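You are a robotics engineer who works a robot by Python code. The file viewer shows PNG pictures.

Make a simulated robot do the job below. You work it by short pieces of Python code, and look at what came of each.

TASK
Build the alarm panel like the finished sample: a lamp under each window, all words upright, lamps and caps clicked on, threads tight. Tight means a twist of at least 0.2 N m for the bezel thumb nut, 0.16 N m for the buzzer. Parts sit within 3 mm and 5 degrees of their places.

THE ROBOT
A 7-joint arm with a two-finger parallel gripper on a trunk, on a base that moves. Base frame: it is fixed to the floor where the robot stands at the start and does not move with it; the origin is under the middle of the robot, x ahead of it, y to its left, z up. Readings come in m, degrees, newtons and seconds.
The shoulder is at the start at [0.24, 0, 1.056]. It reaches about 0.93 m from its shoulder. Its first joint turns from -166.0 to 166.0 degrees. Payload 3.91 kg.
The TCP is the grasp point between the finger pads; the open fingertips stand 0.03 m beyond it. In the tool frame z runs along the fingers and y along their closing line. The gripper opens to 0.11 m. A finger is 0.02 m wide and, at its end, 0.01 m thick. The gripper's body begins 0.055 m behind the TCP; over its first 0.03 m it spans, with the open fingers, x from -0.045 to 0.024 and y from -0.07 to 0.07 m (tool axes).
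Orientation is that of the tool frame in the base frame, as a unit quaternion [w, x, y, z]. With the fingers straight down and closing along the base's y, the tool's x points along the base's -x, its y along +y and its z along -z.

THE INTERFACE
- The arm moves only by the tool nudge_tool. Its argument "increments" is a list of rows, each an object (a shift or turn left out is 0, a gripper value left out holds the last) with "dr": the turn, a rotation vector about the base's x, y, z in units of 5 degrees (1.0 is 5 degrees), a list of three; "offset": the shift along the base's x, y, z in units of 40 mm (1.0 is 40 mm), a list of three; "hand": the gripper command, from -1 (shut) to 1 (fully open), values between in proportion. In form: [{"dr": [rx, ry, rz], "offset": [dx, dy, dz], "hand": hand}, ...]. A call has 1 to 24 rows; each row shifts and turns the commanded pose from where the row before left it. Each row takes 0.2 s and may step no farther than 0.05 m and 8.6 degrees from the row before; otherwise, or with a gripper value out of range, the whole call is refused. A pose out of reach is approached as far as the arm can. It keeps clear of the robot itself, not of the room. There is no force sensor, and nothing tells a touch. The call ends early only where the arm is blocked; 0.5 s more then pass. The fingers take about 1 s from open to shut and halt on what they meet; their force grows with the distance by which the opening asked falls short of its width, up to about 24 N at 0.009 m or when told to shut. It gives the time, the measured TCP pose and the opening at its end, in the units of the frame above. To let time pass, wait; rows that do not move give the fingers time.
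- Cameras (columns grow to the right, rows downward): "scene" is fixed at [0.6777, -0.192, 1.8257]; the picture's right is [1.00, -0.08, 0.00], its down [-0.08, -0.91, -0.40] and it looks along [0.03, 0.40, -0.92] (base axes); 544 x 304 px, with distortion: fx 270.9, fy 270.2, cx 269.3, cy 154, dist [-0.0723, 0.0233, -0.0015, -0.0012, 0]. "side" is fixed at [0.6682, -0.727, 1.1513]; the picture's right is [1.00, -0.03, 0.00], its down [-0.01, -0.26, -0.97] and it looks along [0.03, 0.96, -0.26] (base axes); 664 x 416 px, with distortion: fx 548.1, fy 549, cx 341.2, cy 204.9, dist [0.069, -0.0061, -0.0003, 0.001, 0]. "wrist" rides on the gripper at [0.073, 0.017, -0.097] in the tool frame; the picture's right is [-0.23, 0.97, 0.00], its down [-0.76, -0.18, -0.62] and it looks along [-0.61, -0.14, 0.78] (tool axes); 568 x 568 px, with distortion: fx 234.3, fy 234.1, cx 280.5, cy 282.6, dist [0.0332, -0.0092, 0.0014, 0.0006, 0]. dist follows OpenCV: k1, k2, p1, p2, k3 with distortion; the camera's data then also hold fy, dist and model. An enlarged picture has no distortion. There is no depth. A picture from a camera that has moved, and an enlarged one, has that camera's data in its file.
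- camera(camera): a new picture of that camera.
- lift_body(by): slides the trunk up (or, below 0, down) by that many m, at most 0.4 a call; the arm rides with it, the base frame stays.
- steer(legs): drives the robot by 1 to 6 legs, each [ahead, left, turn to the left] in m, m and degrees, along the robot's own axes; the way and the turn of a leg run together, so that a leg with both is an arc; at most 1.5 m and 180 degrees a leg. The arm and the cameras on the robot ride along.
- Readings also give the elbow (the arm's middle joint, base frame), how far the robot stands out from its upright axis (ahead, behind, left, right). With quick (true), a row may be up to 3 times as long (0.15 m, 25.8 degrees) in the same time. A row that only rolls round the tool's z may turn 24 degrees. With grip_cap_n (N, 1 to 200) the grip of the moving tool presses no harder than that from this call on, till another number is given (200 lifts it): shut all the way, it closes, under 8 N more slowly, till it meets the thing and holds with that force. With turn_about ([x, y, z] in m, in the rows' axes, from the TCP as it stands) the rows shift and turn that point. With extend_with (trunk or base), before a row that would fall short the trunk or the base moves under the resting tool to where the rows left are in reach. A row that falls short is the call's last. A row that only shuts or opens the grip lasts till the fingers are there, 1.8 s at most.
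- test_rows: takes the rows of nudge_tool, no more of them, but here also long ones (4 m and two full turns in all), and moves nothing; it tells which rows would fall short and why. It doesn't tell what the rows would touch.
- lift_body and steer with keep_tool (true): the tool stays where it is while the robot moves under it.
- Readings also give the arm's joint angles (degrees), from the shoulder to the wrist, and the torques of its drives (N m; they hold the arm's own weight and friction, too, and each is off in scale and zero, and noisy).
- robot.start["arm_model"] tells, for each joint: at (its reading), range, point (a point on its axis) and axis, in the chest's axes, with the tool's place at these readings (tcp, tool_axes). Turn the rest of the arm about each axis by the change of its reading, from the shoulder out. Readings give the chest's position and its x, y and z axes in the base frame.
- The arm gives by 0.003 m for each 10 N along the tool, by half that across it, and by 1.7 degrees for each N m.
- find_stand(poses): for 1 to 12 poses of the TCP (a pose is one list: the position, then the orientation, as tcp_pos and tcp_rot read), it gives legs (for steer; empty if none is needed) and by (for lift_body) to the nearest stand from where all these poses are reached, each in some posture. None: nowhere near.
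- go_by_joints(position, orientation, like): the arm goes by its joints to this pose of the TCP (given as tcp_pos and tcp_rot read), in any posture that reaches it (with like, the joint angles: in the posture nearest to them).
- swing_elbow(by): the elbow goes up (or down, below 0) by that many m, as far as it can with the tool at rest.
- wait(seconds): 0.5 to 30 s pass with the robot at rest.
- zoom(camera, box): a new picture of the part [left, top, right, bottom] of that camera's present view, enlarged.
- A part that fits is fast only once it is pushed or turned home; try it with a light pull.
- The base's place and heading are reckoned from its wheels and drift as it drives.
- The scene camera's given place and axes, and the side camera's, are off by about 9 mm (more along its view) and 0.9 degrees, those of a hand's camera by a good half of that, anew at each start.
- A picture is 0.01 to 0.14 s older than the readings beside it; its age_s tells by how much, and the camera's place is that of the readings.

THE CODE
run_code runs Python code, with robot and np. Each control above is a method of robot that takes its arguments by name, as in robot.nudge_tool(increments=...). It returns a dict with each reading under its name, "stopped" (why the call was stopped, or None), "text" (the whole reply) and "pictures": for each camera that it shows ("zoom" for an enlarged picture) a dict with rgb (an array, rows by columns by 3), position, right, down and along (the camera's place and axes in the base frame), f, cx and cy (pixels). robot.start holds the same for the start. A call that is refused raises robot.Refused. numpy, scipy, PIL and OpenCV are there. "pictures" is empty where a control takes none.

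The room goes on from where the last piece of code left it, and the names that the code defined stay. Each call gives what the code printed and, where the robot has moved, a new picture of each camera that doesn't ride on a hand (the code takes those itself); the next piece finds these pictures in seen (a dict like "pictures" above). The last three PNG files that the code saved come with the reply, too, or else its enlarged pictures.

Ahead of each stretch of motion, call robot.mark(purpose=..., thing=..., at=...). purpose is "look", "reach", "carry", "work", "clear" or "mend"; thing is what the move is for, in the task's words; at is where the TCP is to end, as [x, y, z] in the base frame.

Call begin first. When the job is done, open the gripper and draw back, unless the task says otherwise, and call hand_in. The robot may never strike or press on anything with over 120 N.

Request:
begin()

```text
The code runs in /workdir/runs/start0.
clock: 0.0
tcp_pos: [0.5535, -0.2752, 1.0573]
tcp_rot: [0.0, 0.0, 1.0, 0.0]
grip_width: 0.1098
joint angles: [-13.9, 97.6, 63.2, 111.2, 72.1, 111.7, 77.4]
joint torques: [0.57, 15.43, -8.74, -0.85, -0.01, -0.08, -0.05]
elbow: [0.5921, 0.0573, 1.1183]
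trunk travel left (down, up): [-0.571, 0.111]
robot x, y, heading: [-0.0003, 0.0005, 0.2]
stands out: [0.656, 0.34, 0.34, 0.345]
chest position: [0.1396, -0.0002, 1.0556]
chest axes: [[1.0, 0.0, 0.0], [0.0, 1.0, 0.0], [0.0, 0.0, 1.0]]
at 0 s; pictures: scene, side
```

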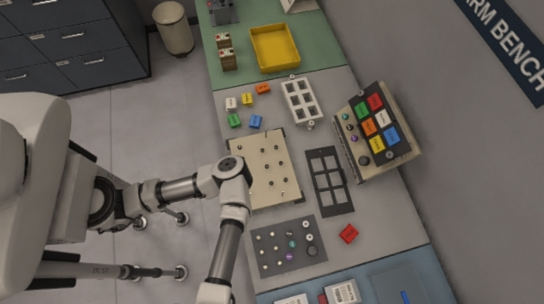

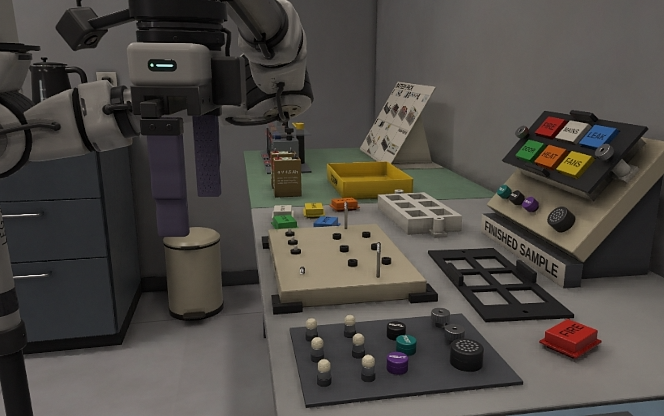

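```python
from PIL import Image
import os, json
def save(p,name):
    Image.fromarray(p['rgb']).save(name)
print(robot.start.keys())
print(robot.start['arm_model'])
for k,v in robot.start['pictures'].items():
    print(k,{a:b for a,b in v.items() if a!='rgb'})
r=robot.zoom(camera='scene',box=[200,60,440,300]); print(r['text']); save(r['pictures']['zoom'],'a.png'); print({a:b for a,b in r['pictures']['zoom'].items() if a!='rgb'}, r['pictures']['zoom']['rgb'].shape)
r=robot.zoom(camera='side',box=[470,90,664,290]); save(r['pictures']['zoom'],'b.png')
r=robot.zoom(camera='side',box=[250,180,480,400]); save(r['pictures']['zoom'],'c.png')
```

```text
dict_keys(['stopped', 'text', 'clock', 'tcp_pos', 'tcp_rot', 'grip_width', 'joint angles', 'joint torques', 'elbow', 'trunk travel left (down, up)', 'robot x, y, heading', 'stands out', 'chest position', 'chest axes', 'pictures', 'arm_model'])
{'at': [-13.88, 97.59, 63.18, 111.22, 72.13, 111.65, 77.42], 'range': [[-164.0, 164.0], [-66.0, 124.0], [-147.0, 147.0], [2.0, 147.0], [-164.0, 164.0], [-115.0, 115.0], [-172.0, 172.0]], 'point': [[0.1, 0.0, 0.1], [0.1, 0.0, 0.0], [0.2039, 0.0257, 0.0143], [0.4519, 0.0545, 0.0634], [0.4622, -0.0534, 0.1159], [0.4126, -0.2754, 0.2063], [0.4126, -0.2754, 0.1363]], 'axis': [[0.0, 0.0, -1.0], [0.2399, -0.9708, 0.0], [0.9623, 0.2378, 0.1322], [0.2227, -0.4097, -0.8846], [-0.2027, -0.907, 0.3691], [0.9759, -0.2181, -0.0001], [-0.0001, -0.0001, -1.0]], 'slides': [False, False, False, False, False, False, False], 'tcp': [0.4126, -0.2754, 0.0013], 'tool_axes': [[-1.0, 0.0003, 0.0001], [0.0003, 1.0, -0.0001], [-0.0001, -0.0001, -1.0]]}
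scene {'position': array([ 0.6777, -0.192 ,  1.8257]), 'right': array([ 0.9965, -0.0839,  0.    ]), 'down': array([-0.0768, -0.9123, -0.4022]), 'along': array([ 0.0337,  0.4008, -0.9155]), 'f': 270.9, 'cx': 269.3, 'cy': 154.0, 'fy': 270.2, 'dist': array([-0.0723,  0.0233, -0.0015, -0.0012,  0.    ]), 'model': 'radial', 'age_s': 0.024}
wrist {'position': array([ 0.4787, -0.2586,  1.1538]), 'right': array([ 2.290e-01,  9.734e-01, -9.000e-04]), 'down': array([ 0.7606, -0.1783,  0.6242]), 'along': array([ 0.6075, -0.1436, -0.7813]), 'f': 234.3, 'cx': 280.5, 'cy': 282.6, 'fy': 234.1, 'dist': array([ 0.0332, -0.0092,  0.0014,  0.0006,  0.    ]), 'model': 'radial', 'age_s': 0.03}
side {'position': array([ 0.6682, -0.727 ,  1.1513]), 'right': array([ 0.9996, -0.0288,  0.    ]), 'down': array([-0.0075, -0.2619, -0.9651]), 'along': array([ 0.0278,  0.9647, -0.262 ]), 'f': 548.1, 'cx': 341.2, 'cy': 204.9, 'fy': 549.0, 'dist': array([ 0.069 , -0.0061, -0.0003,  0.001 ,  0.    ]), 'model': 'radial', 'age_s': 0.049}
1.22 times; it has an f, cx and cy of its own
{'position': array([ 0.6777, -0.192 ,  1.8257]), 'right': array([ 0.9965, -0.0839,  0.    ]), 'down': array([-0.0768, -0.9123, -0.4022]), 'along': array([ 0.0337,  0.4008, -0.9155]), 'f': 331.8, 'cx': 205.8, 'cy': 119.0, 'age_s': 0.024} (307, 544, 3)
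at 0 s; pictures: a.png, b.png, c.png
```

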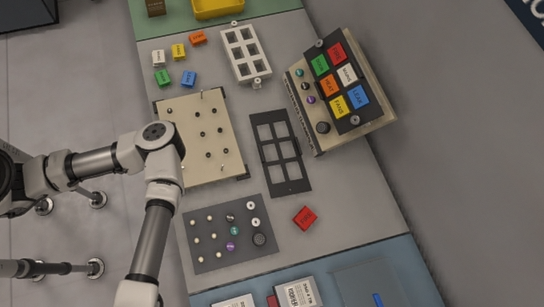

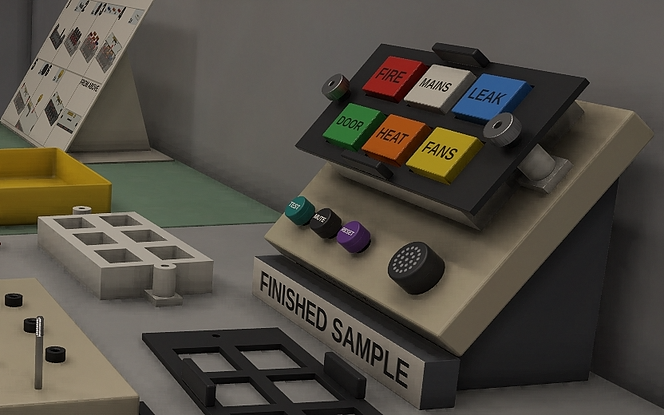

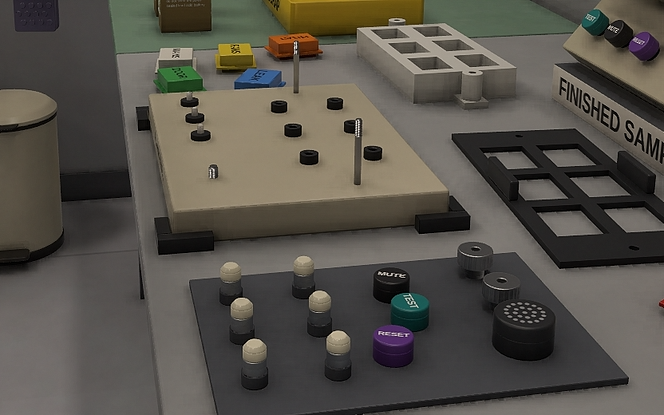

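```python
def z(cam,box,name):
    r=robot.zoom(camera=cam,box=box); p=r['pictures']['zoom']; save(p,name); print(r['text'][:80],p['f'],p['cx'],p['cy'],p['rgb'].shape); return p
Z={}
Z['s1']=z('scene',[215,70,335,137],'a.png')
Z['s2']=z('scene',[215,125,365,215],'b.png')
Z['s3']=z('scene',[240,208,370,282],'c.png')
```

```text
4.49 times; it has an f, cx and cy of its own 1216.7 245.4 382.6 (307, 544, 3)
3.36 times; it has an f, cx and cy of its own 910.1 200.6 98.4 (307, 544, 3)
3.96 times; it has an f, cx and cy of its own 1073.0 125.7 -215.5 (307, 544, 3)
at 0 s; pictures: a.png, b.png, c.png
```

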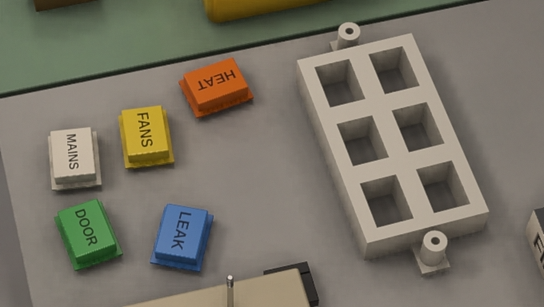

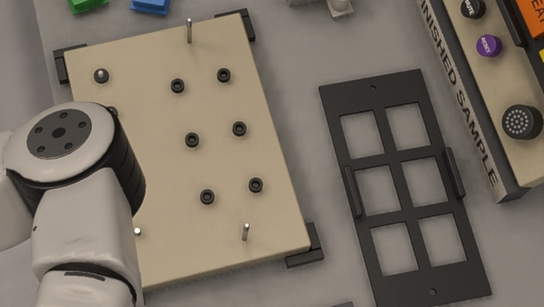

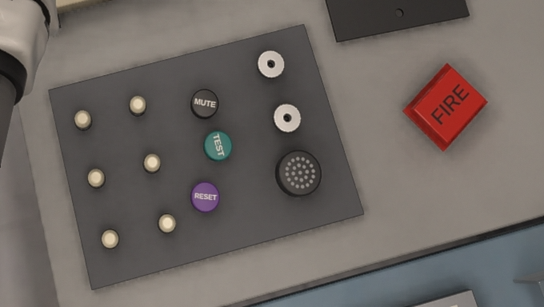

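```python
Z['s4']=z('scene',[290,78,470,185],'a.png')
Z['d1']=z('side',[340,80,470,170],'b.png')
Z['d2']=z('side',[490,100,650,200],'c.png')
```

```text
2.75 times; it has an f, cx and cy of its own 745.9 -44.6 217.5 (307, 544, 3)
4.64 times; it has an f, cx and cy of its own 2540.5 37.6 575.8 (415, 664, 3)
4.19 times; it has an f, cx and cy of its own 2294.3 -609.3 434.9 (415, 664, 3)
at 0 s; pictures: a.png, b.png, c.png
```

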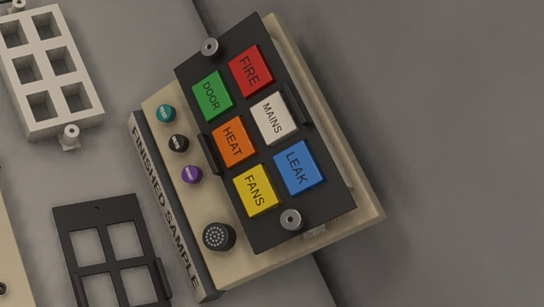

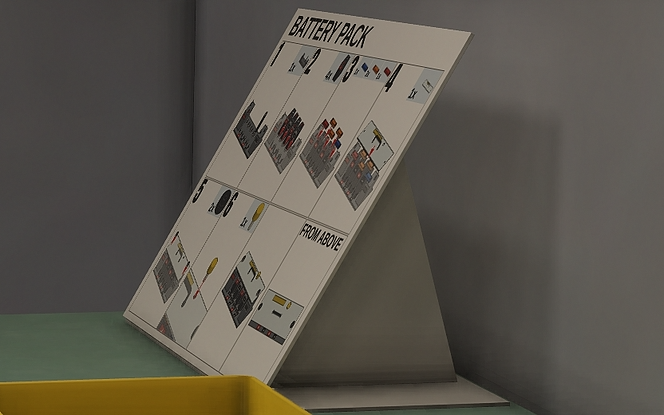

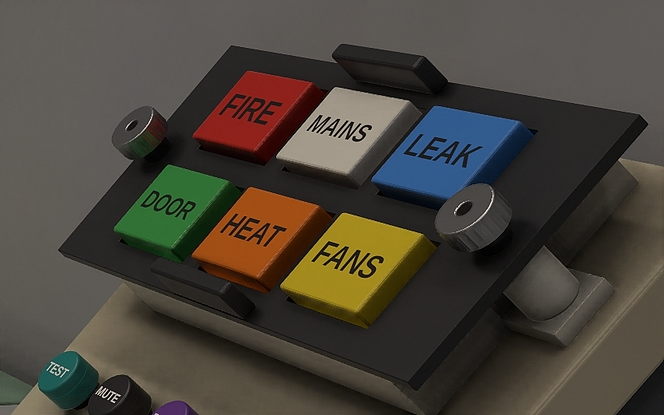

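```python
Z['d3']=z('side',[265,190,410,300],'a.png')
Z['d4']=z('side',[295,300,495,400],'b.png')
r=robot.camera(camera='wrist'); W0=r['pictures']['wrist']; save(W0,'c.png'); print(r['text'])
```

```text
3.79 times; it has an f, cx and cy of its own 2074.7 345.9 56.2 (415, 664, 3)
3.34 times; it has an f, cx and cy of its own 1831.7 153.9 -272.7 (415, 664, 3)
taken
at 0 s; pictures: a.png, b.png, c.png
```

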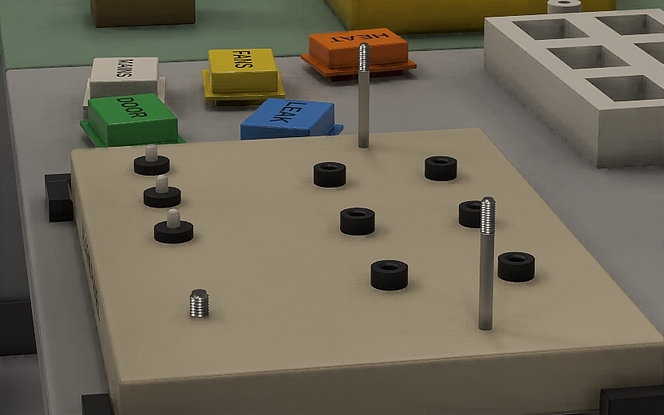

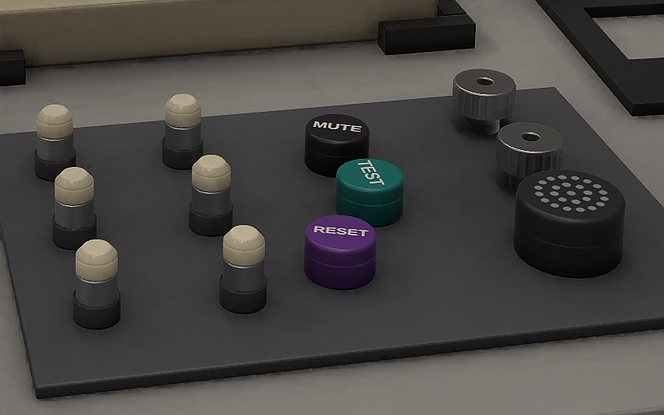

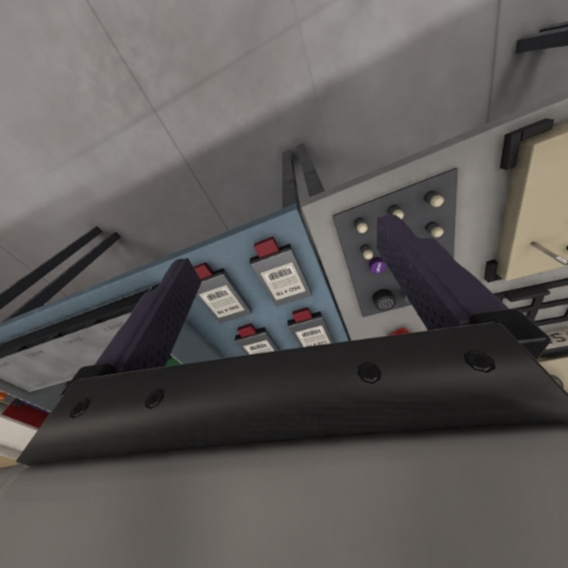

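```python
Z['d5']=z('side',[365,180,475,245],'a.png')
Z['d6']=z('side',[420,240,610,365],'b.png')
Z['d7']=z('side',[260,180,370,245],'c.png')
```

```text
6.07 times; it has an f, cx and cy of its own 3329.3 -144.8 161.3 (415, 664, 3)
3.34 times; it has an f, cx and cy of its own 1830.7 -239.9 -115.3 (415, 664, 3)
6.04 times; it has an f, cx and cy of its own 3309.8 489.8 161.6 (415, 664, 3)
at 0 s; pictures: a.png, b.png, c.png
```

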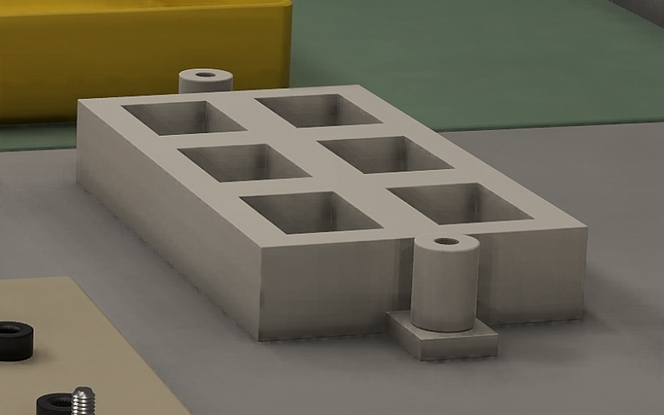

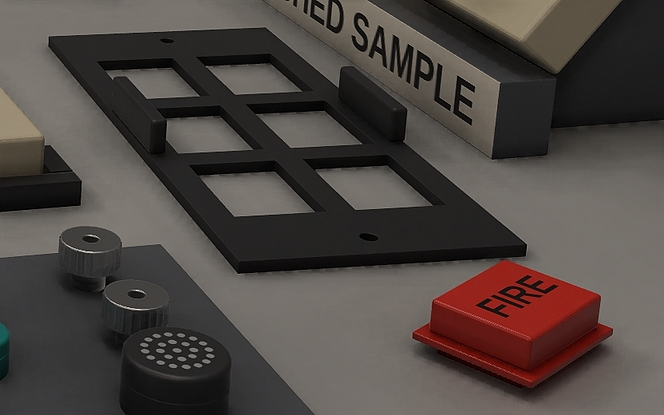

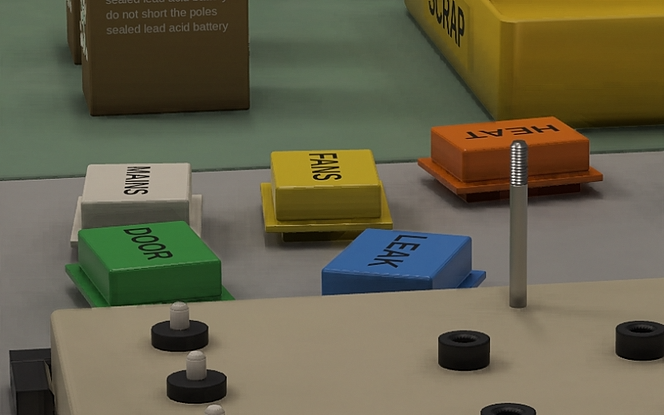

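```python
import cv2
from scipy.spatial.transform import Rotation as Rot
from scipy.optimize import least_squares
np.set_printoptions(precision=4,suppress=True,linewidth=160)
def ray(p,u,v):
    if 'dist' in p:
        K=np.array([[p['f'],0,p['cx']],[0,p.get('fy',p['f']),p['cy']],[0,0,1]])
        x,y=cv2.undistortPoints(np.array([[[u,v]]],float),K,np.array(p['dist']))[0,0]
    else:
        x=(u-p['cx'])/p['f']; y=(v-p['cy'])/p['f']
    d=p['along']+x*p['right']+y*p['down']
    return np.array(p['position']),d/np.linalg.norm(d)
def tri(obs):
    A=np.zeros((3,3));b=np.zeros(3);rs=[]
    for p,u,v in obs:
        o,d=ray(p,u,v); M=np.eye(3)-np.outer(d,d); A+=M;b+=M@o; rs.append((o,M))
    X=np.linalg.solve(A,b)
    return X,[round(float(np.linalg.norm(M@(X-o)))*1000,2) for o,M in rs]
def onz(p,u,v,zz):
    o,d=ray(p,u,v); return o+d*(zz-o[2])/d[2]
def proj(p,X):
    X=np.atleast_2d(X)-p['position']
    x=X@p['right']/(X@p['along']); y=X@p['down']/(X@p['along'])
    if 'dist' in p:
        k1,k2,p1,p2,k3=p['dist']; r2=x*x+y*y; s=1+k1*r2+k2*r2*r2+k3*r2**3
        x,y=x*s+2*p1*x*y+p2*(r2+2*x*x), y*s+p1*(r2+2*y*y)+2*p2*x*y
    return np.stack([p['cx']+p['f']*x,p['cy']+p.get('fy',p['f'])*y],1)
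pts={
'sockA1':[('s2',177.5,85),('d3',330,168)],
'sockB1':[('s2',224,74),('d3',441,162)],
'sockA2':[('s2',192,139),('d3',358,214)],
'sockA3':[('s2',207.5,196),('d3',390,267)],
'sockB3':[('s2',256,184),('d3',517,259)],
'stud1top':[('s2',189,21),('d3',364,44)],
'stud2top':[('s2',247,226),('d3',488,199)],
'sw1':[('s2',100,73),('d3',151,146)],
'buzstud':[('s2',137,231),('d3',199,292)],
'MUTE':[('s3',205,103),('d4',337,126)],
'TEST':[('s3',218,145),('d4',370,173)],
'RESET':[('s3',205,196.5),('d4',341,232)],
'buz':[('s3',299,173),('d4',571,191)],
'nut1':[('s3',271,64),('d4',485,81)],
'nut2':[('s3',287.5,118),('d4',530,136)],
'l1':[('s3',82,118.5),('d4',55,108)],
'l2':[('s3',137.5,104),('d4',182,98)],
'l3':[('s3',95,177.5),('d4',74,171)],
'l4':[('s3',151.5,162),('d4',210,159)],
'l5':[('s3',109,239),('d4',96,244)],
'l6':[('s3',166.5,223.5),('d4',244,230)],
'gridh1':[('s1',349,31.5),('d5',206,74)],
'gridh2':[('s1',434.5,241.5),('d5',447,241)],
'gridc_nl':[('s1',366,244),('d5',261,247)],
'gridc_nr':[('s1',488,210),('d5',587,227)],
'gridc_fl':[('s1',297,59),('d5',78,99)],
'gridc_fr':[('s1',412,34),('d5',359,85)],
'gridb_nl':[('s1',365,261),('d5',258,341)],
'bezh1':[('s2',373,88),('d6',167,41)],
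'bezh2':[('s2',433,292),('d6',369,237)],
'FIRE':[('s3',449,104),('d6',516,297)],
'HEAT':[('s1',216,81),('d7',510,130)],
'FANS':[('s1',145,130),('d7',325,167)],
'MAINS':[('s1',72,152),('d7',137,182)],
'DOOR':[('s1',86,224),('d7',148,244)],
'LEAK':[('s1',182,230),('d7',398,251)],
'pan_fl':[('s2',64,52),('d3',72,150)],
'pan_fr':[('s2',240,13),('d3',478,128)],
'mat_nl':[('s3',92,288),('d4',37,388)],
}
P0={}
for k,o in pts.items():
    X,e=tri([(Z[a],u,v) for a,u,v in o]); P0[k]=X; print(k,X,e)
```

```text
sockA1 [0.6885 0.267  0.823 ] [0.31, 0.31]
sockB1 [0.7457 0.2772 0.8223] [0.08, 0.08]
sockA2 [0.7003 0.1954 0.8238] [0.2, 0.2]
sockA3 [0.7121 0.1237 0.8246] [0.08, 0.08]
sockB3 [0.769  0.1337 0.8239] [0.23, 0.23]
stud1top [0.7078 0.3271 0.8716] [0.3, 0.3]
stud2top [0.7495 0.0711 0.8738] [0.41, 0.41]
sw1 [0.5967 0.2882 0.8288] [0.94, 0.94]
buzstud [0.6297 0.0884 0.8278] [0.32, 0.32]
MUTE [ 0.7603 -0.0703  0.8087] [0.54, 0.54]
TEST [ 0.7679 -0.1076  0.8085] [0.42, 0.42]
RESET [ 0.7514 -0.1499  0.8088] [0.28, 0.28]
buz [ 0.836  -0.1378  0.8168] [0.32, 0.32]
nut1 [ 0.8248 -0.0413  0.8131] [0.41, 0.41]
nut2 [ 0.8326 -0.0901  0.8137] [0.77, 0.77]
l1 [ 0.6482 -0.0759  0.821 ] [0.21, 0.21]
l2 [ 0.6986 -0.0675  0.8203] [0.27, 0.27]
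l3 [ 0.6563 -0.1268  0.8216] [0.23, 0.23]
l4 [ 0.7066 -0.118   0.8209] [0.19, 0.19]
l5 [ 0.6645 -0.1775  0.8221] [0.06, 0.06]
l6 [ 0.7151 -0.1694  0.8217] [0.01, 0.01]
gridh1 [0.8554 0.6358 0.8182] [0.38, 0.38]
gridh2 [0.9063 0.379  0.8205] [0.11, 0.11]
gridc_nl [0.8417 0.3834 0.8176] [0.33, 0.33]
gridc_nr [0.964  0.4123 0.8154] [0.08, 0.08]
gridc_fl [0.7986 0.6081 0.8147] [0.41, 0.41]
gridc_fr [0.9202 0.6303 0.8144] [0.29, 0.29]
gridb_nl [0.843  0.3844 0.7827] [0.72, 0.72]
bezh1 [0.9313 0.2581 0.7889] [0.64, 0.64]
bezh2 [ 0.9574 -0.0004  0.7918] [1.01, 1.01]
FIRE [ 0.9821 -0.0898  0.8096] [0.95, 0.95]
HEAT [0.7141 0.5942 0.8059] [0.55, 0.55]
FANS [0.6385 0.5402 0.8054] [0.8, 0.8]
MAINS [0.5651 0.5199 0.8056] [1.38, 1.38]
DOOR [0.5759 0.4354 0.8054] [0.85, 0.85]
LEAK [0.6678 0.4202 0.8065] [0.24, 0.24]
pan_fl [0.5521 0.3277 0.8144] [0.89, 0.89]
pan_fr [0.7736 0.365  0.8131] [1.03, 1.03]
mat_nl [ 0.6459 -0.2151  0.7931] [0.38, 0.38]
at 0 s; pictures: none, as the robot has not moved
```

```python
S0=robot.start['pictures']['scene']; D0=robot.start['pictures']['side']
z('scene',[0,130,290,304],'a.png')
z('side',[0,150,400,416],'b.png')
z('wrist',[230,0,568,338],'c.png')
for uv in [(200,20),(215,100),(245,250),(255,295)]: print(onz(S0,*uv,0.787))
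for uv in [(182,218),(140,222),(182,272),(128,272)]: print('floor',onz(S0,*uv,0.0))
for uv in [(285,155),(300,148),(100,230),(117,235),(520,45)]: print('floorW',onz(W0,*uv,0.0))
def Rz(a): return Rot.from_euler('z',a,degrees=True)
Rdown=Rot.from_quat([0,1,0,0])  # xyzw
def quat(R): q=R.as_quat(); return [q[3],q[0],q[1],q[2]]
def pose(p,yaw): return list(map(float,p))+quat(Rz(yaw)*Rdown)
poses=[pose([0.881,0.507,0.83],-80),pose([0.982,-0.09,0.83],-40),pose([0.565,0.52,0.83],10),pose([0.6,0.288,0.85],10),pose([0.63,0.088,0.85],10),pose([0.66,-0.177,0.84],10),pose([1.0,0.14,0.83],-80),pose([0.714,0.594,0.83],-60)]
print(robot.find_stand(poses=poses)['text'])
```

```text
1.66 times; it has an f, cx and cy of its own 451.0 490.9 41.2 (307, 544, 3)
1.58 times; it has an f, cx and cy of its own 864.0 529.3 86.2 (415, 664, 3)
1.70 times; it has an f, cx and cy of its own 398.4 86.9 474.0 (568, 568, 3)
[0.4052 1.0958 0.787 ]
[0.4892 0.5555 0.787 ]
[ 0.5953 -0.1129  0.787 ]
[ 0.622  -0.2665  0.787 ]
floor [0.1197 0.1857 0.    ]
floor [-0.1657  0.179   0.    ]
floor [ 0.1307 -0.1567  0.    ]
floor [-0.2147 -0.1347  0.    ]
floorW [ 0.6849 -0.2882  0.    ]
floorW [ 0.6738 -0.2198  0.    ]
floorW [ 0.8111 -1.3163  0.    ]
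floorW [ 0.8562 -1.2494  0.    ]
floorW [0.5463 0.5651 0.    ]
legs: [[0.225, 0.225, 0.0], [0.0, 0.0, -15.0]]
by: -0.2
at 0 s; pictures: scene, side, a.png, b.png, c.png
```

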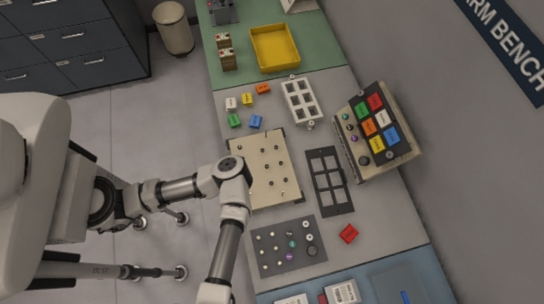

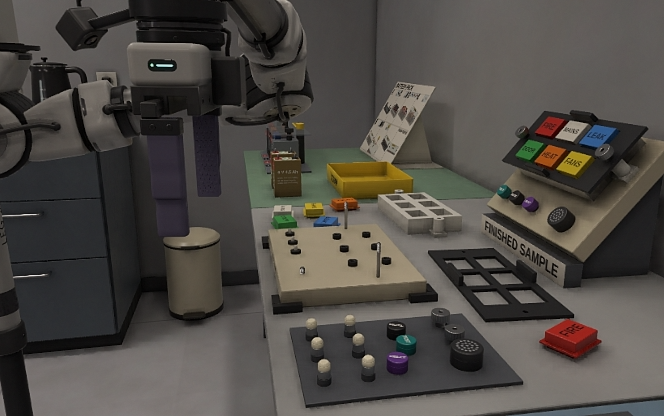

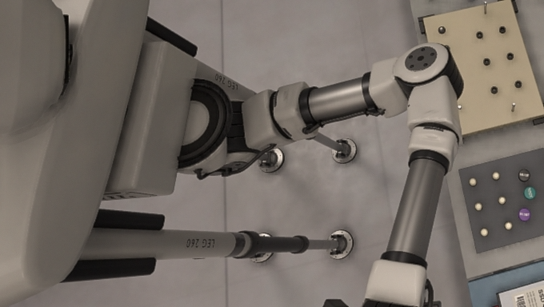

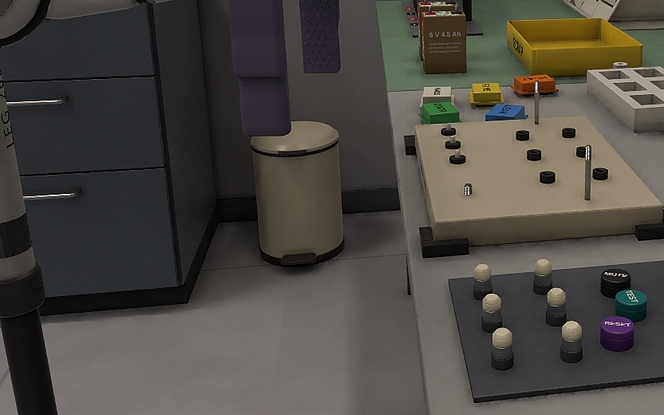

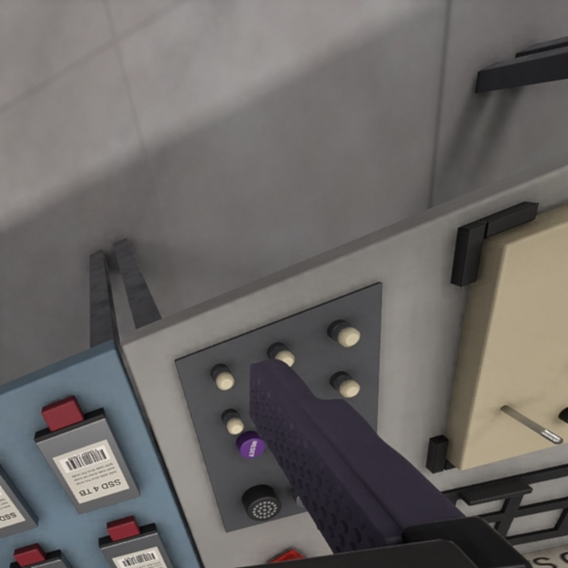

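```python
import time, pickle
SZ={'wrist':(568,568),'scene':(544,304),'side':(664,416)}
def mosaic(cam,box,k):
    """undistorted mosaic of box (raw px) at k x enlargement"""
    base=robot.camera(camera=cam); p0=base['pictures'][cam]
    W,H=SZ[cam]; l,t,r,b=box
    tw,th=W/k,H/k
    nx=max(1,int(np.ceil((r-l-tw)/(tw*0.85)))+1); ny=max(1,int(np.ceil((b-t-th)/(th*0.85)))+1)
    xs=np.linspace(l,r-tw,nx) if nx>1 else [min(max((l+r-tw)/2,0),W-tw)]
    ys=np.linspace(t,b-th,ny) if ny>1 else [min(max((t+b-th)/2,0),H-th)]
    tiles=[]
    for y in ys:
        for x in xs:
            bx=[int(round(x)),int(round(y)),int(round(x+tw)),int(round(y+th))]
            bx=[max(0,bx[0]),max(0,bx[1]),min(W,bx[2]),min(H,bx[3])]
            tiles.append(robot.zoom(camera=cam,box=bx)['pictures']['zoom'])
    F=p0['f']*k
    x0=min(-p['cx']/p['f'] for p in tiles); x1=max((p['rgb'].shape[1]-1-p['cx'])/p['f'] for p in tiles)
    y0=min(-p['cy']/p['f'] for p in tiles); y1=max((p['rgb'].shape[0]-1-p['cy'])/p['f'] for p in tiles)
    cx,cy=-x0*F,-y0*F; w,h=int((x1-x0)*F)+1,int((y1-y0)*F)+1
    acc=np.zeros((h,w,3),np.float32); ws=np.zeros((h,w),np.float32)
    for p in tiles:
        s=F/p['f']; M=np.array([[s,0,cx-s*p['cx']],[0,s,cy-s*p['cy']]])
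        hh,ww=p['rgb'].shape[:2]
        wt=np.minimum.outer(np.minimum(np.arange(hh),np.arange(hh)[::-1]),np.minimum(np.arange(ww),np.arange(ww)[::-1])).astype(np.float32)
        wi=cv2.warpAffine(wt,M,(w,h)); acc+=cv2.warpAffine(p['rgb'].astype(np.float32),M,(w,h),flags=cv2.INTER_CUBIC)*wi[...,None]; ws+=wi
    img=np.clip(acc/np.maximum(ws,1e-6)[...,None],0,255).astype(np.uint8)
    q=tiles[0]
    return dict(rgb=img,f=F,cx=cx,cy=cy,position=np.array(q['position']),right=np.array(q['right']),down=np.array(q['down']),along=np.array(q['along']),cam=cam)
t=time.time()
M={}
M['scene0']=mosaic('scene',[215,68,425,285],6); print(time.time()-t)
M['side0']=mosaic('side',[140,100,664,410],6); print(time.time()-t)
M['w0']=mosaic('wrist',[60,60,568,380],4); print(time.time()-t)
for k in M: print(k,M[k]['rgb'].shape)
save(M['scene0'],'a.png'); save(M['w0'],'b.png')
print(robot.camera(camera='wrist').keys())
```

```text
10.65268349647522
53.376232385635376
73.35525155067444
scene0 (1353, 1315, 3)
side0 (1849, 3109, 3)
w0 (1266, 1993, 3)
dict_keys(['stopped', 'text', 'taken', 'pictures'])
at 0 s; pictures: a.png, b.png
```

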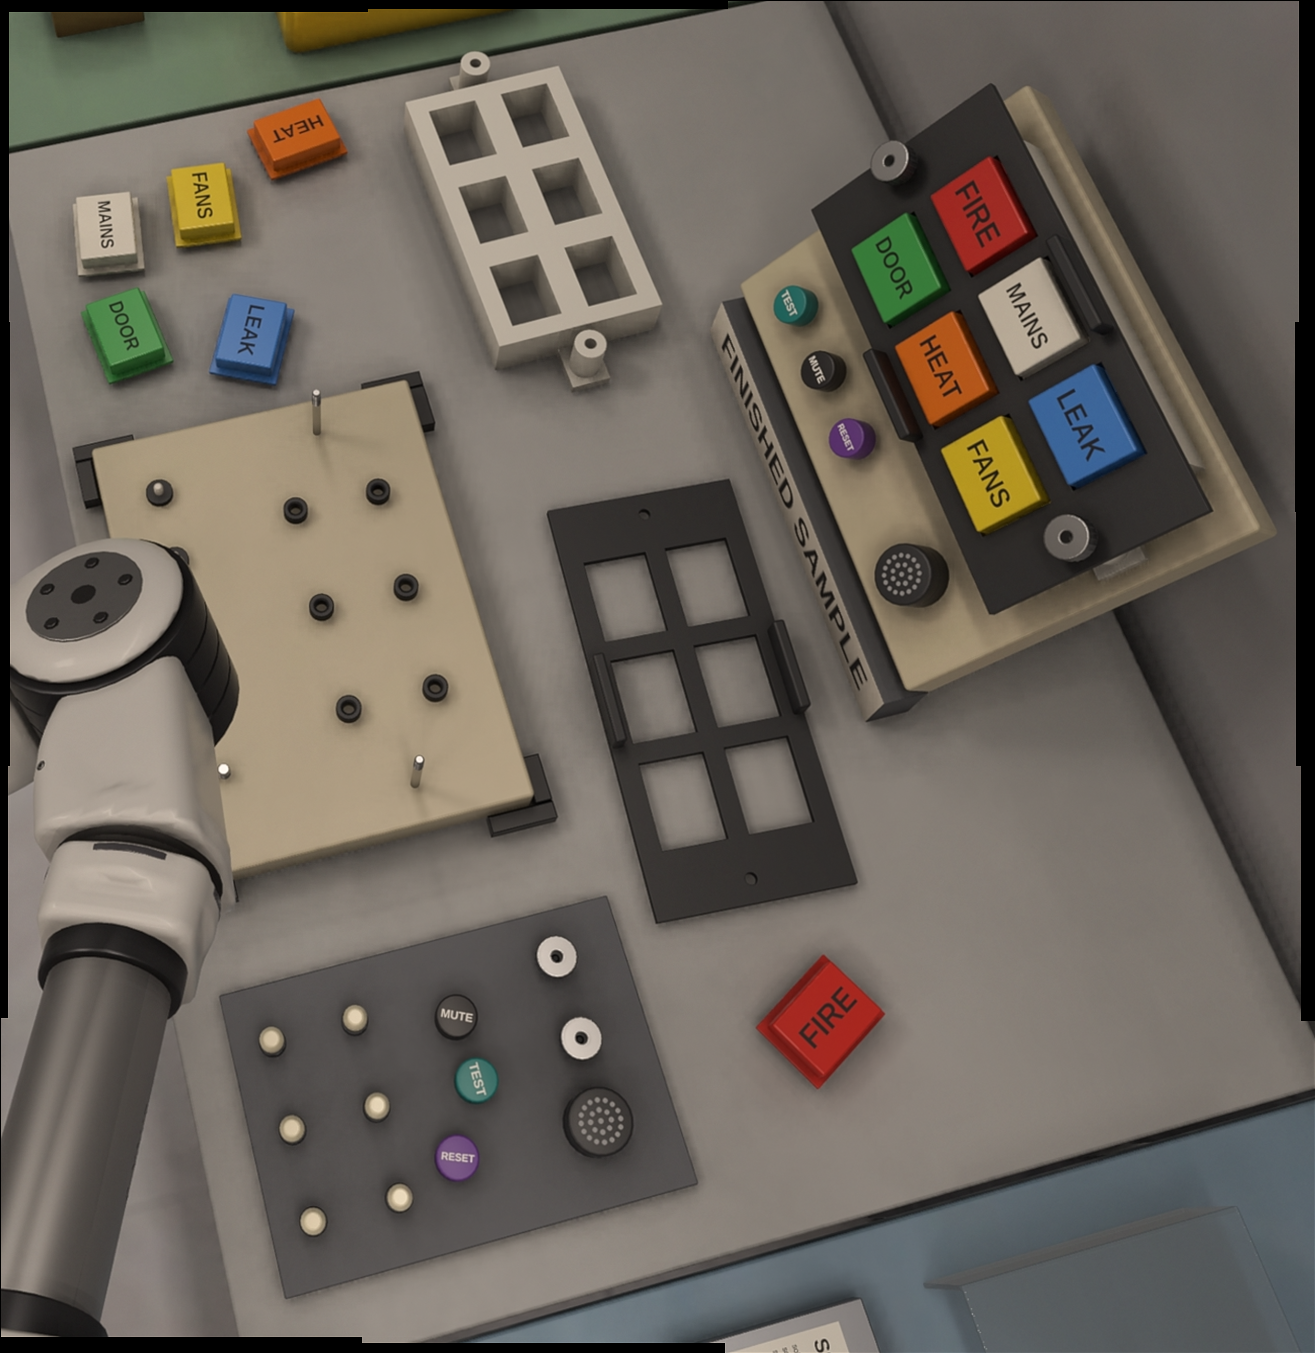

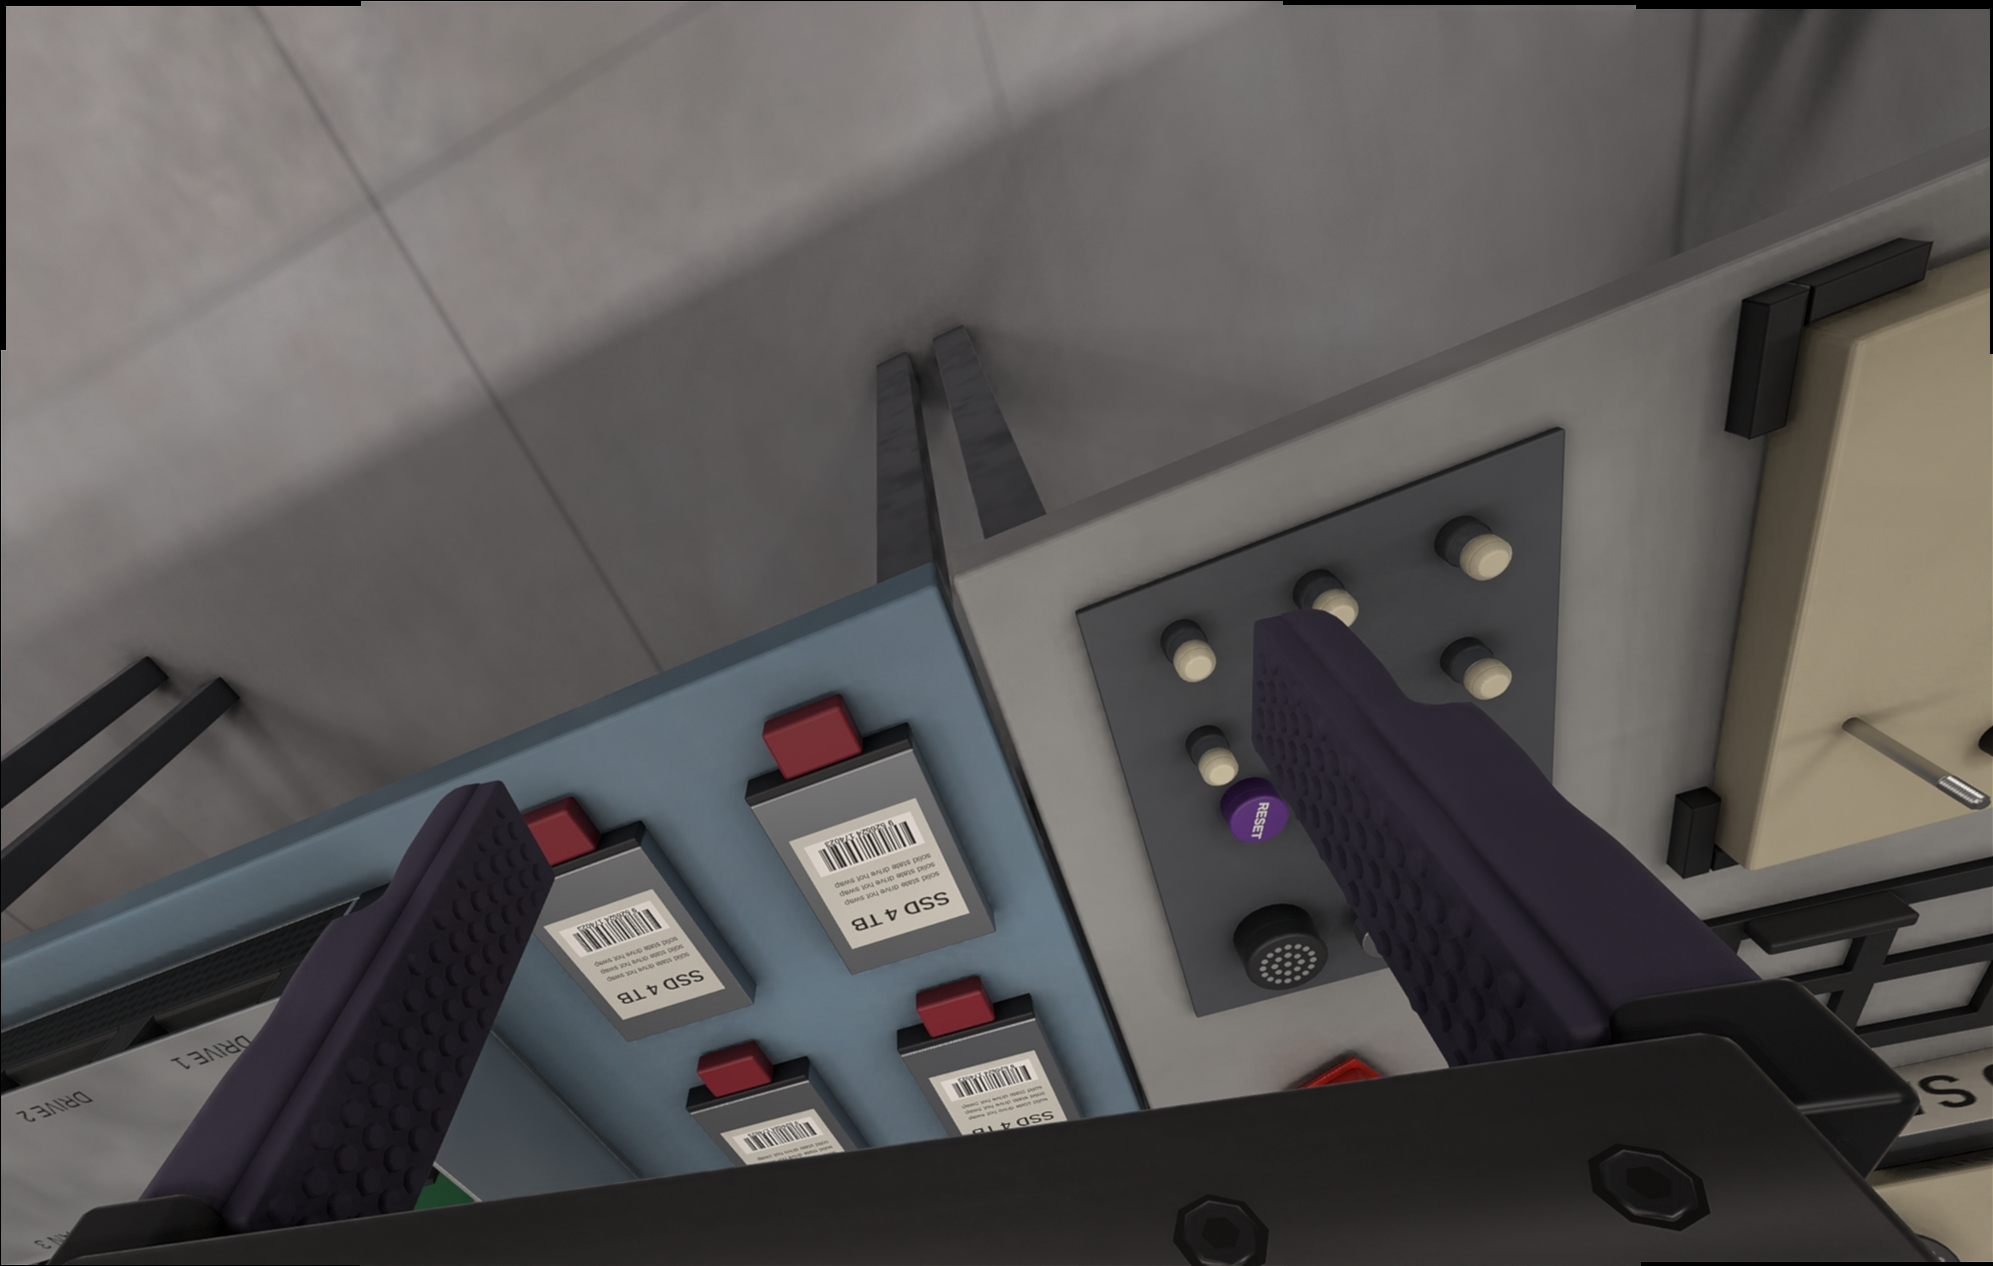

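```python
def crop(p,box,s=1):
    l,t,r,b=[int(round(x)) for x in box]
    Mx=np.array([[s,0,-l*s],[0,s,-t*s]],float)
    img=cv2.warpAffine(p['rgb'],Mx,(int((r-l)*s),int((b-t)*s)),flags=cv2.INTER_CUBIC)
    q=dict(p); q.update(rgb=img,f=p['f']*s,cx=(p['cx']-l)*s,cy=(p['cy']-t)*s); return q
def around(p,X,w,h,s=1):
    u,v=proj(p,X)[0]; return crop(p,[u-w/2,v-h/2,u+w/2,v+h/2],s)
def gam(img,g=0.6): return (255*(img/255.)**g).astype(np.uint8)
def show(p,name,g=1.0): Image.fromarray(gam(p['rgb'],g)).save(name)
C={}
C['a']=around(M['side0'],[0.745,-0.11,0.81],1300,560,1); show(C['a'],'a.png',0.7)
C['b']=around(M['side0'],[0.69,0.19,0.835],900,520,1.5); show(C['b'],'b.png',0.7)
C['c']=crop(M['side0'],[0,0,620,900],1); show(C['c'],'c.png',0.6)
```

```text
at 0 s; pictures: a.png, b.png, c.png
```

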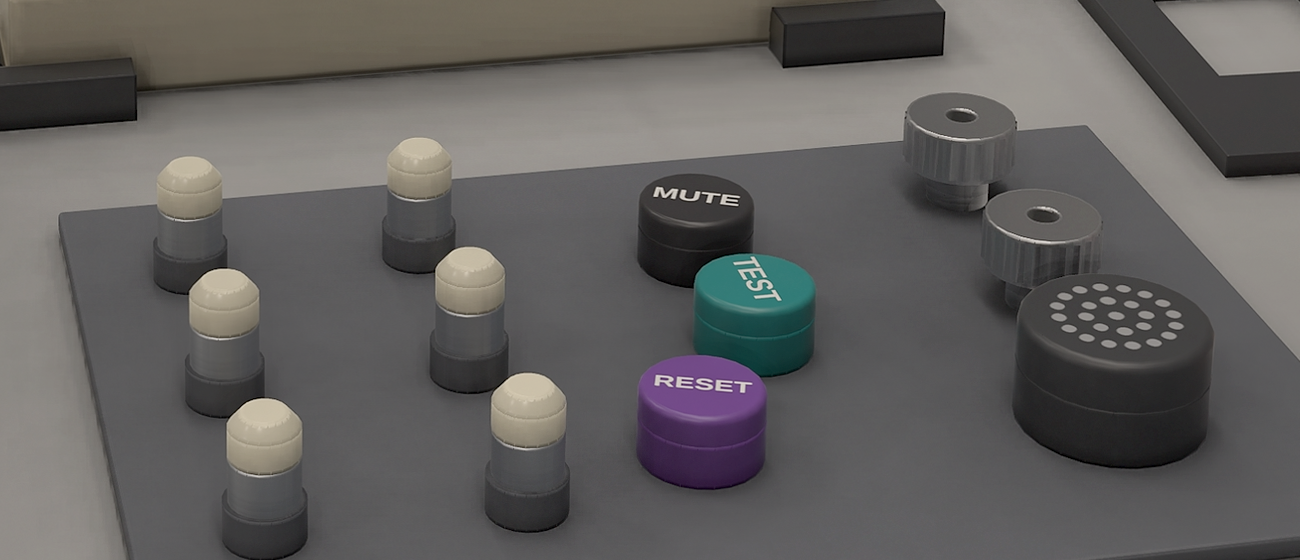

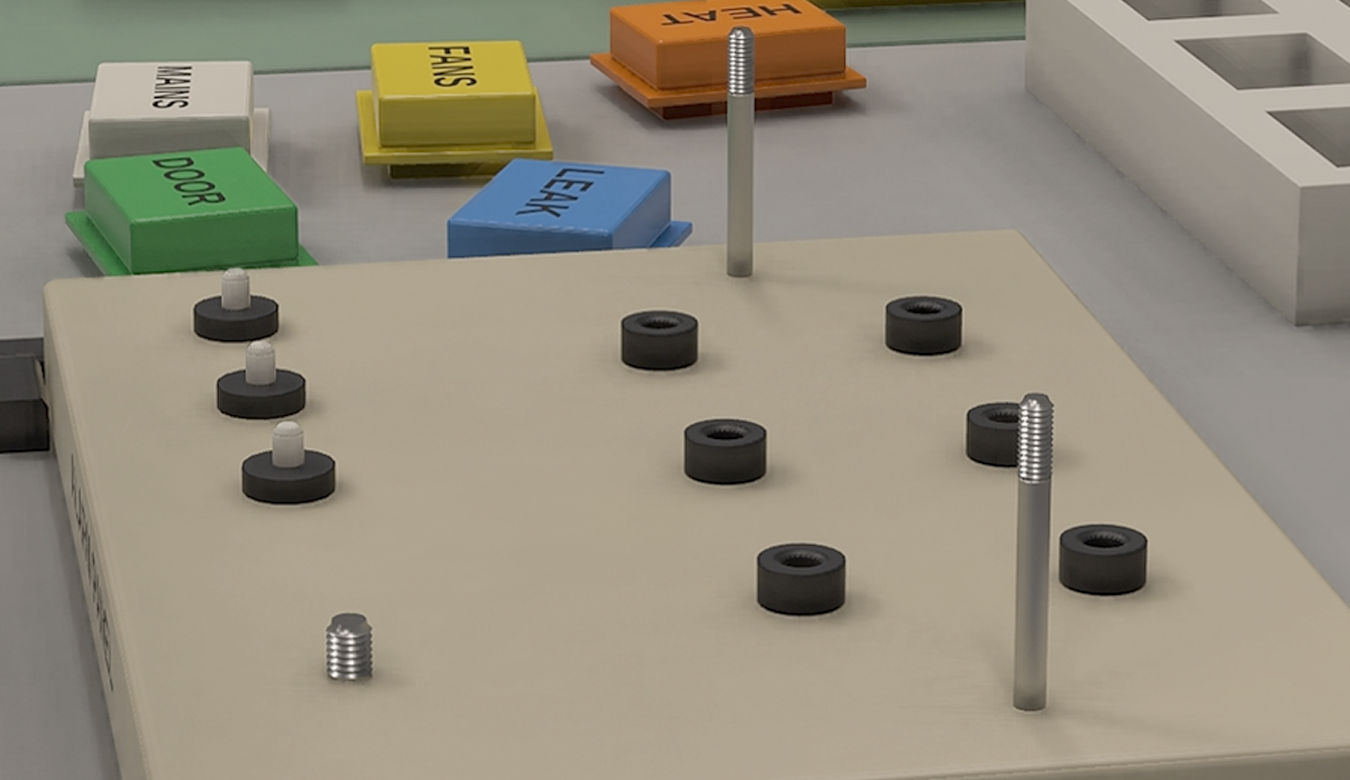

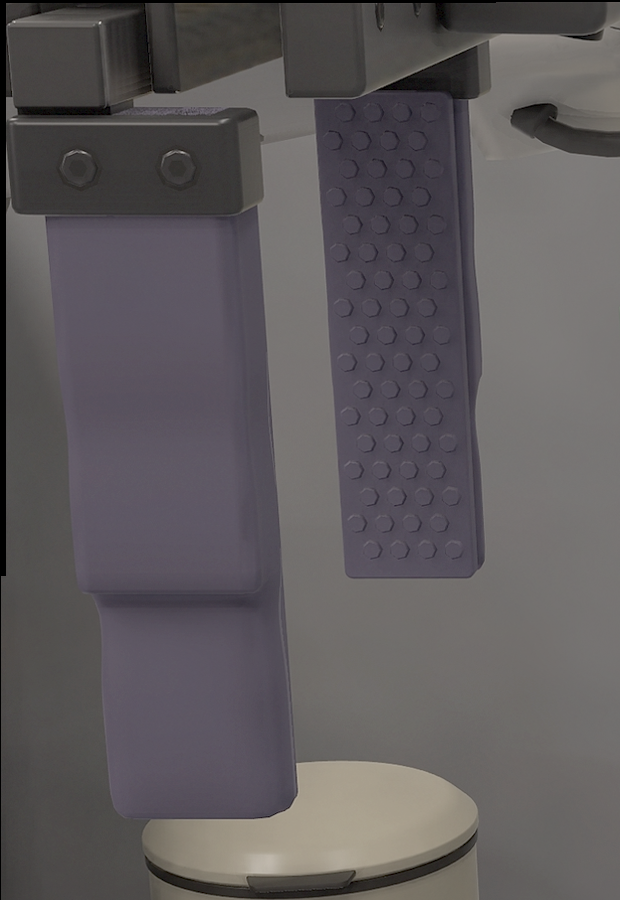

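```python
from scipy.interpolate import PchipInterpolator
def Rq(q): return Rot.from_quat([q[1],q[2],q[3],q[0]])
class St: pass
st=St(); st.p=np.array([0.5535,-0.2752,1.0573]); st.R=Rq([0,0,1,0]); st.w=0.11; st.last=robot.start; LOG=[]
def yawtilt(R):
    D=R*Rdown.inv(); m=D.as_matrix(); yaw=np.degrees(np.arctan2(m[1,0]-m[0,1],m[0,0]+m[1,1]))
    t=(D*Rz(-yaw)).as_rotvec(degrees=True); return yaw,t[:2]
def hand(w): return float(np.clip(w/0.055-1,-1,1))
def report(r):
    p=np.array(r['tcp_pos']); R=Rq(r['tcp_rot']); y,t=yawtilt(R)
    print('t=%.1f'%r['clock'],'tcp',p,'err(mm)',np.round((p-st.p)*1000,1),'yaw %.2f'%y,'rerr',np.round((R*st.R.inv()).as_rotvec(degrees=True),2),'w',r['grip_width'],'stop',r['stopped'])
    print('    q',r['joint angles'],'tq',r['joint torques'],'chest',r['chest position'])
def rows_from(ps,Rs,ws):
    rows=[];p,R=st.p,st.R
    for a,b,w in zip(ps,Rs,ws):
        row={'offset':[float(x) for x in (a-p)/0.04],'dr':[float(x) for x in (b*R.inv()).as_rotvec(degrees=True)/5]}
        if w is not None: row['hand']=hand(w)
        rows.append(row); p,R=a,b
    return rows
def send(ps,Rs,ws,quiet=False,**kw):
    for i in range(0,len(ps),24):
        rows=rows_from(ps[i:i+24],Rs[i:i+24],ws[i:i+24])
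        r=robot.nudge_tool(increments=rows,**kw)
        st.p=np.array(ps[i:i+24][-1]); st.R=Rs[i:i+24][-1]
        for w in ws[i:i+24]:
            if w is not None: st.w=w
        st.last=r; LOG.append((st.p.copy(),st.R,{k:v for k,v in r.items() if k!='pictures'}))
        if r['stopped']: print(r['text']); break
    if not quiet: report(r)
    return r
def plan(wps,yaw=None,w=None,v=0.035,vr=7.5,rot_span=(0,1),w_span=(0,1),R1=None,n=None,yaw0=None):
    """smooth path from the commanded pose through waypoints; yaw is the final yaw"""
    P=np.array([st.p]+[np.array(x,float) for x in wps])
    d=np.r_[0,np.cumsum(np.maximum(np.linalg.norm(np.diff(P,axis=0),axis=1),1e-6))]
    f=PchipInterpolator(d/d[-1],P,axis=0)
    ss=np.linspace(0,1,400); Q=f(ss); L=np.r_[0,np.cumsum(np.linalg.norm(np.diff(Q,axis=0),axis=1))]+ss*1e-9
    y0,t0=yawtilt(st.R)
    if yaw0 is not None: y0=y0+360*round((yaw0-y0)/360)
    if R1 is not None:
        y1,t1=yawtilt(R1); y1=y1+360*round(((y0 if yaw is None else yaw)-y1)/360)
    elif yaw is not None: y1,t1=yaw,t0
    else: y1,t1=y0,t0
    def prof(x,a=0.25):
        x=np.clip(x,0,1); vm=1/(1-a)
        return np.where(x<a,vm*x*x/(2*a),np.where(x>1-a,1-vm*(1-x)**2/(2*a),vm*(x-a/2)))
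    if n is None: n=int(max(2,np.ceil(L[-1]/v*1.333),np.ceil(abs(y1-y0)/vr*1.333/(rot_span[1]-rot_span[0]))))
    tt=np.arange(1,n+1)/n; s=prof(tt)
    ps=[f(np.interp(x*L[-1],L,ss)) for x in s]; ps[-1]=P[-1]
    sr=prof((tt-rot_span[0])/(rot_span[1]-rot_span[0]))
    Rs=[Rot.from_rotvec(np.r_[t0+(t1-t0)*x,0],degrees=True)*Rz(y0+(y1-y0)*x)*Rdown for x in sr]
    if w is None: ws=[None]*n
    else:
        ws=[w if x>=w_span[0] else None for x in tt]
    return ps,Rs,ws
def go(wps,kw={},**k): return send(*plan(wps,**k),**kw)
def grip(w,**kw): return send([st.p],[st.R],[w],**kw)
def snap(name,box=[130,110,440,370],k=4):
    m=mosaic('wrist',box,k); r=st.last
    m.update(tp=np.array(r['tcp_pos']),tR=Rq(r['tcp_rot']),cp=st.p.copy(),cR=st.R,gw=r['grip_width']); M[name]=m; return m
M['w0'].update(tp=st.p.copy(),tR=st.R,cp=st.p.copy(),cR=st.R,gw=0.1098)
YAW=9.5
robot.mark(purpose='reach',thing='lamp',at=[0.6645,-0.1775,0.835])
r=go([[0.645,-0.185,0.95]],yaw=YAW,w=0.034)
m=snap('w1',[60,60,568,380],4); save(m,'a.png')
```

```text
t=1.9 tcp [ 0.6432 -0.1849  0.9503] err(mm) [-1.8  0.1  0.3] yaw 9.52 rerr [-0.12  0.1   0.02] w 0.0344 stop None
    q [-32.8, 97.1, 79.4, 113.2, 79.1, 96.8, 88.8] tq [0.44, 15.47, -9.22, -0.2, -0.07, 0.03, -0.14] chest [0.1398, 0.0005, 1.0544]
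at 2 s; pictures: scene, side, a.png
```

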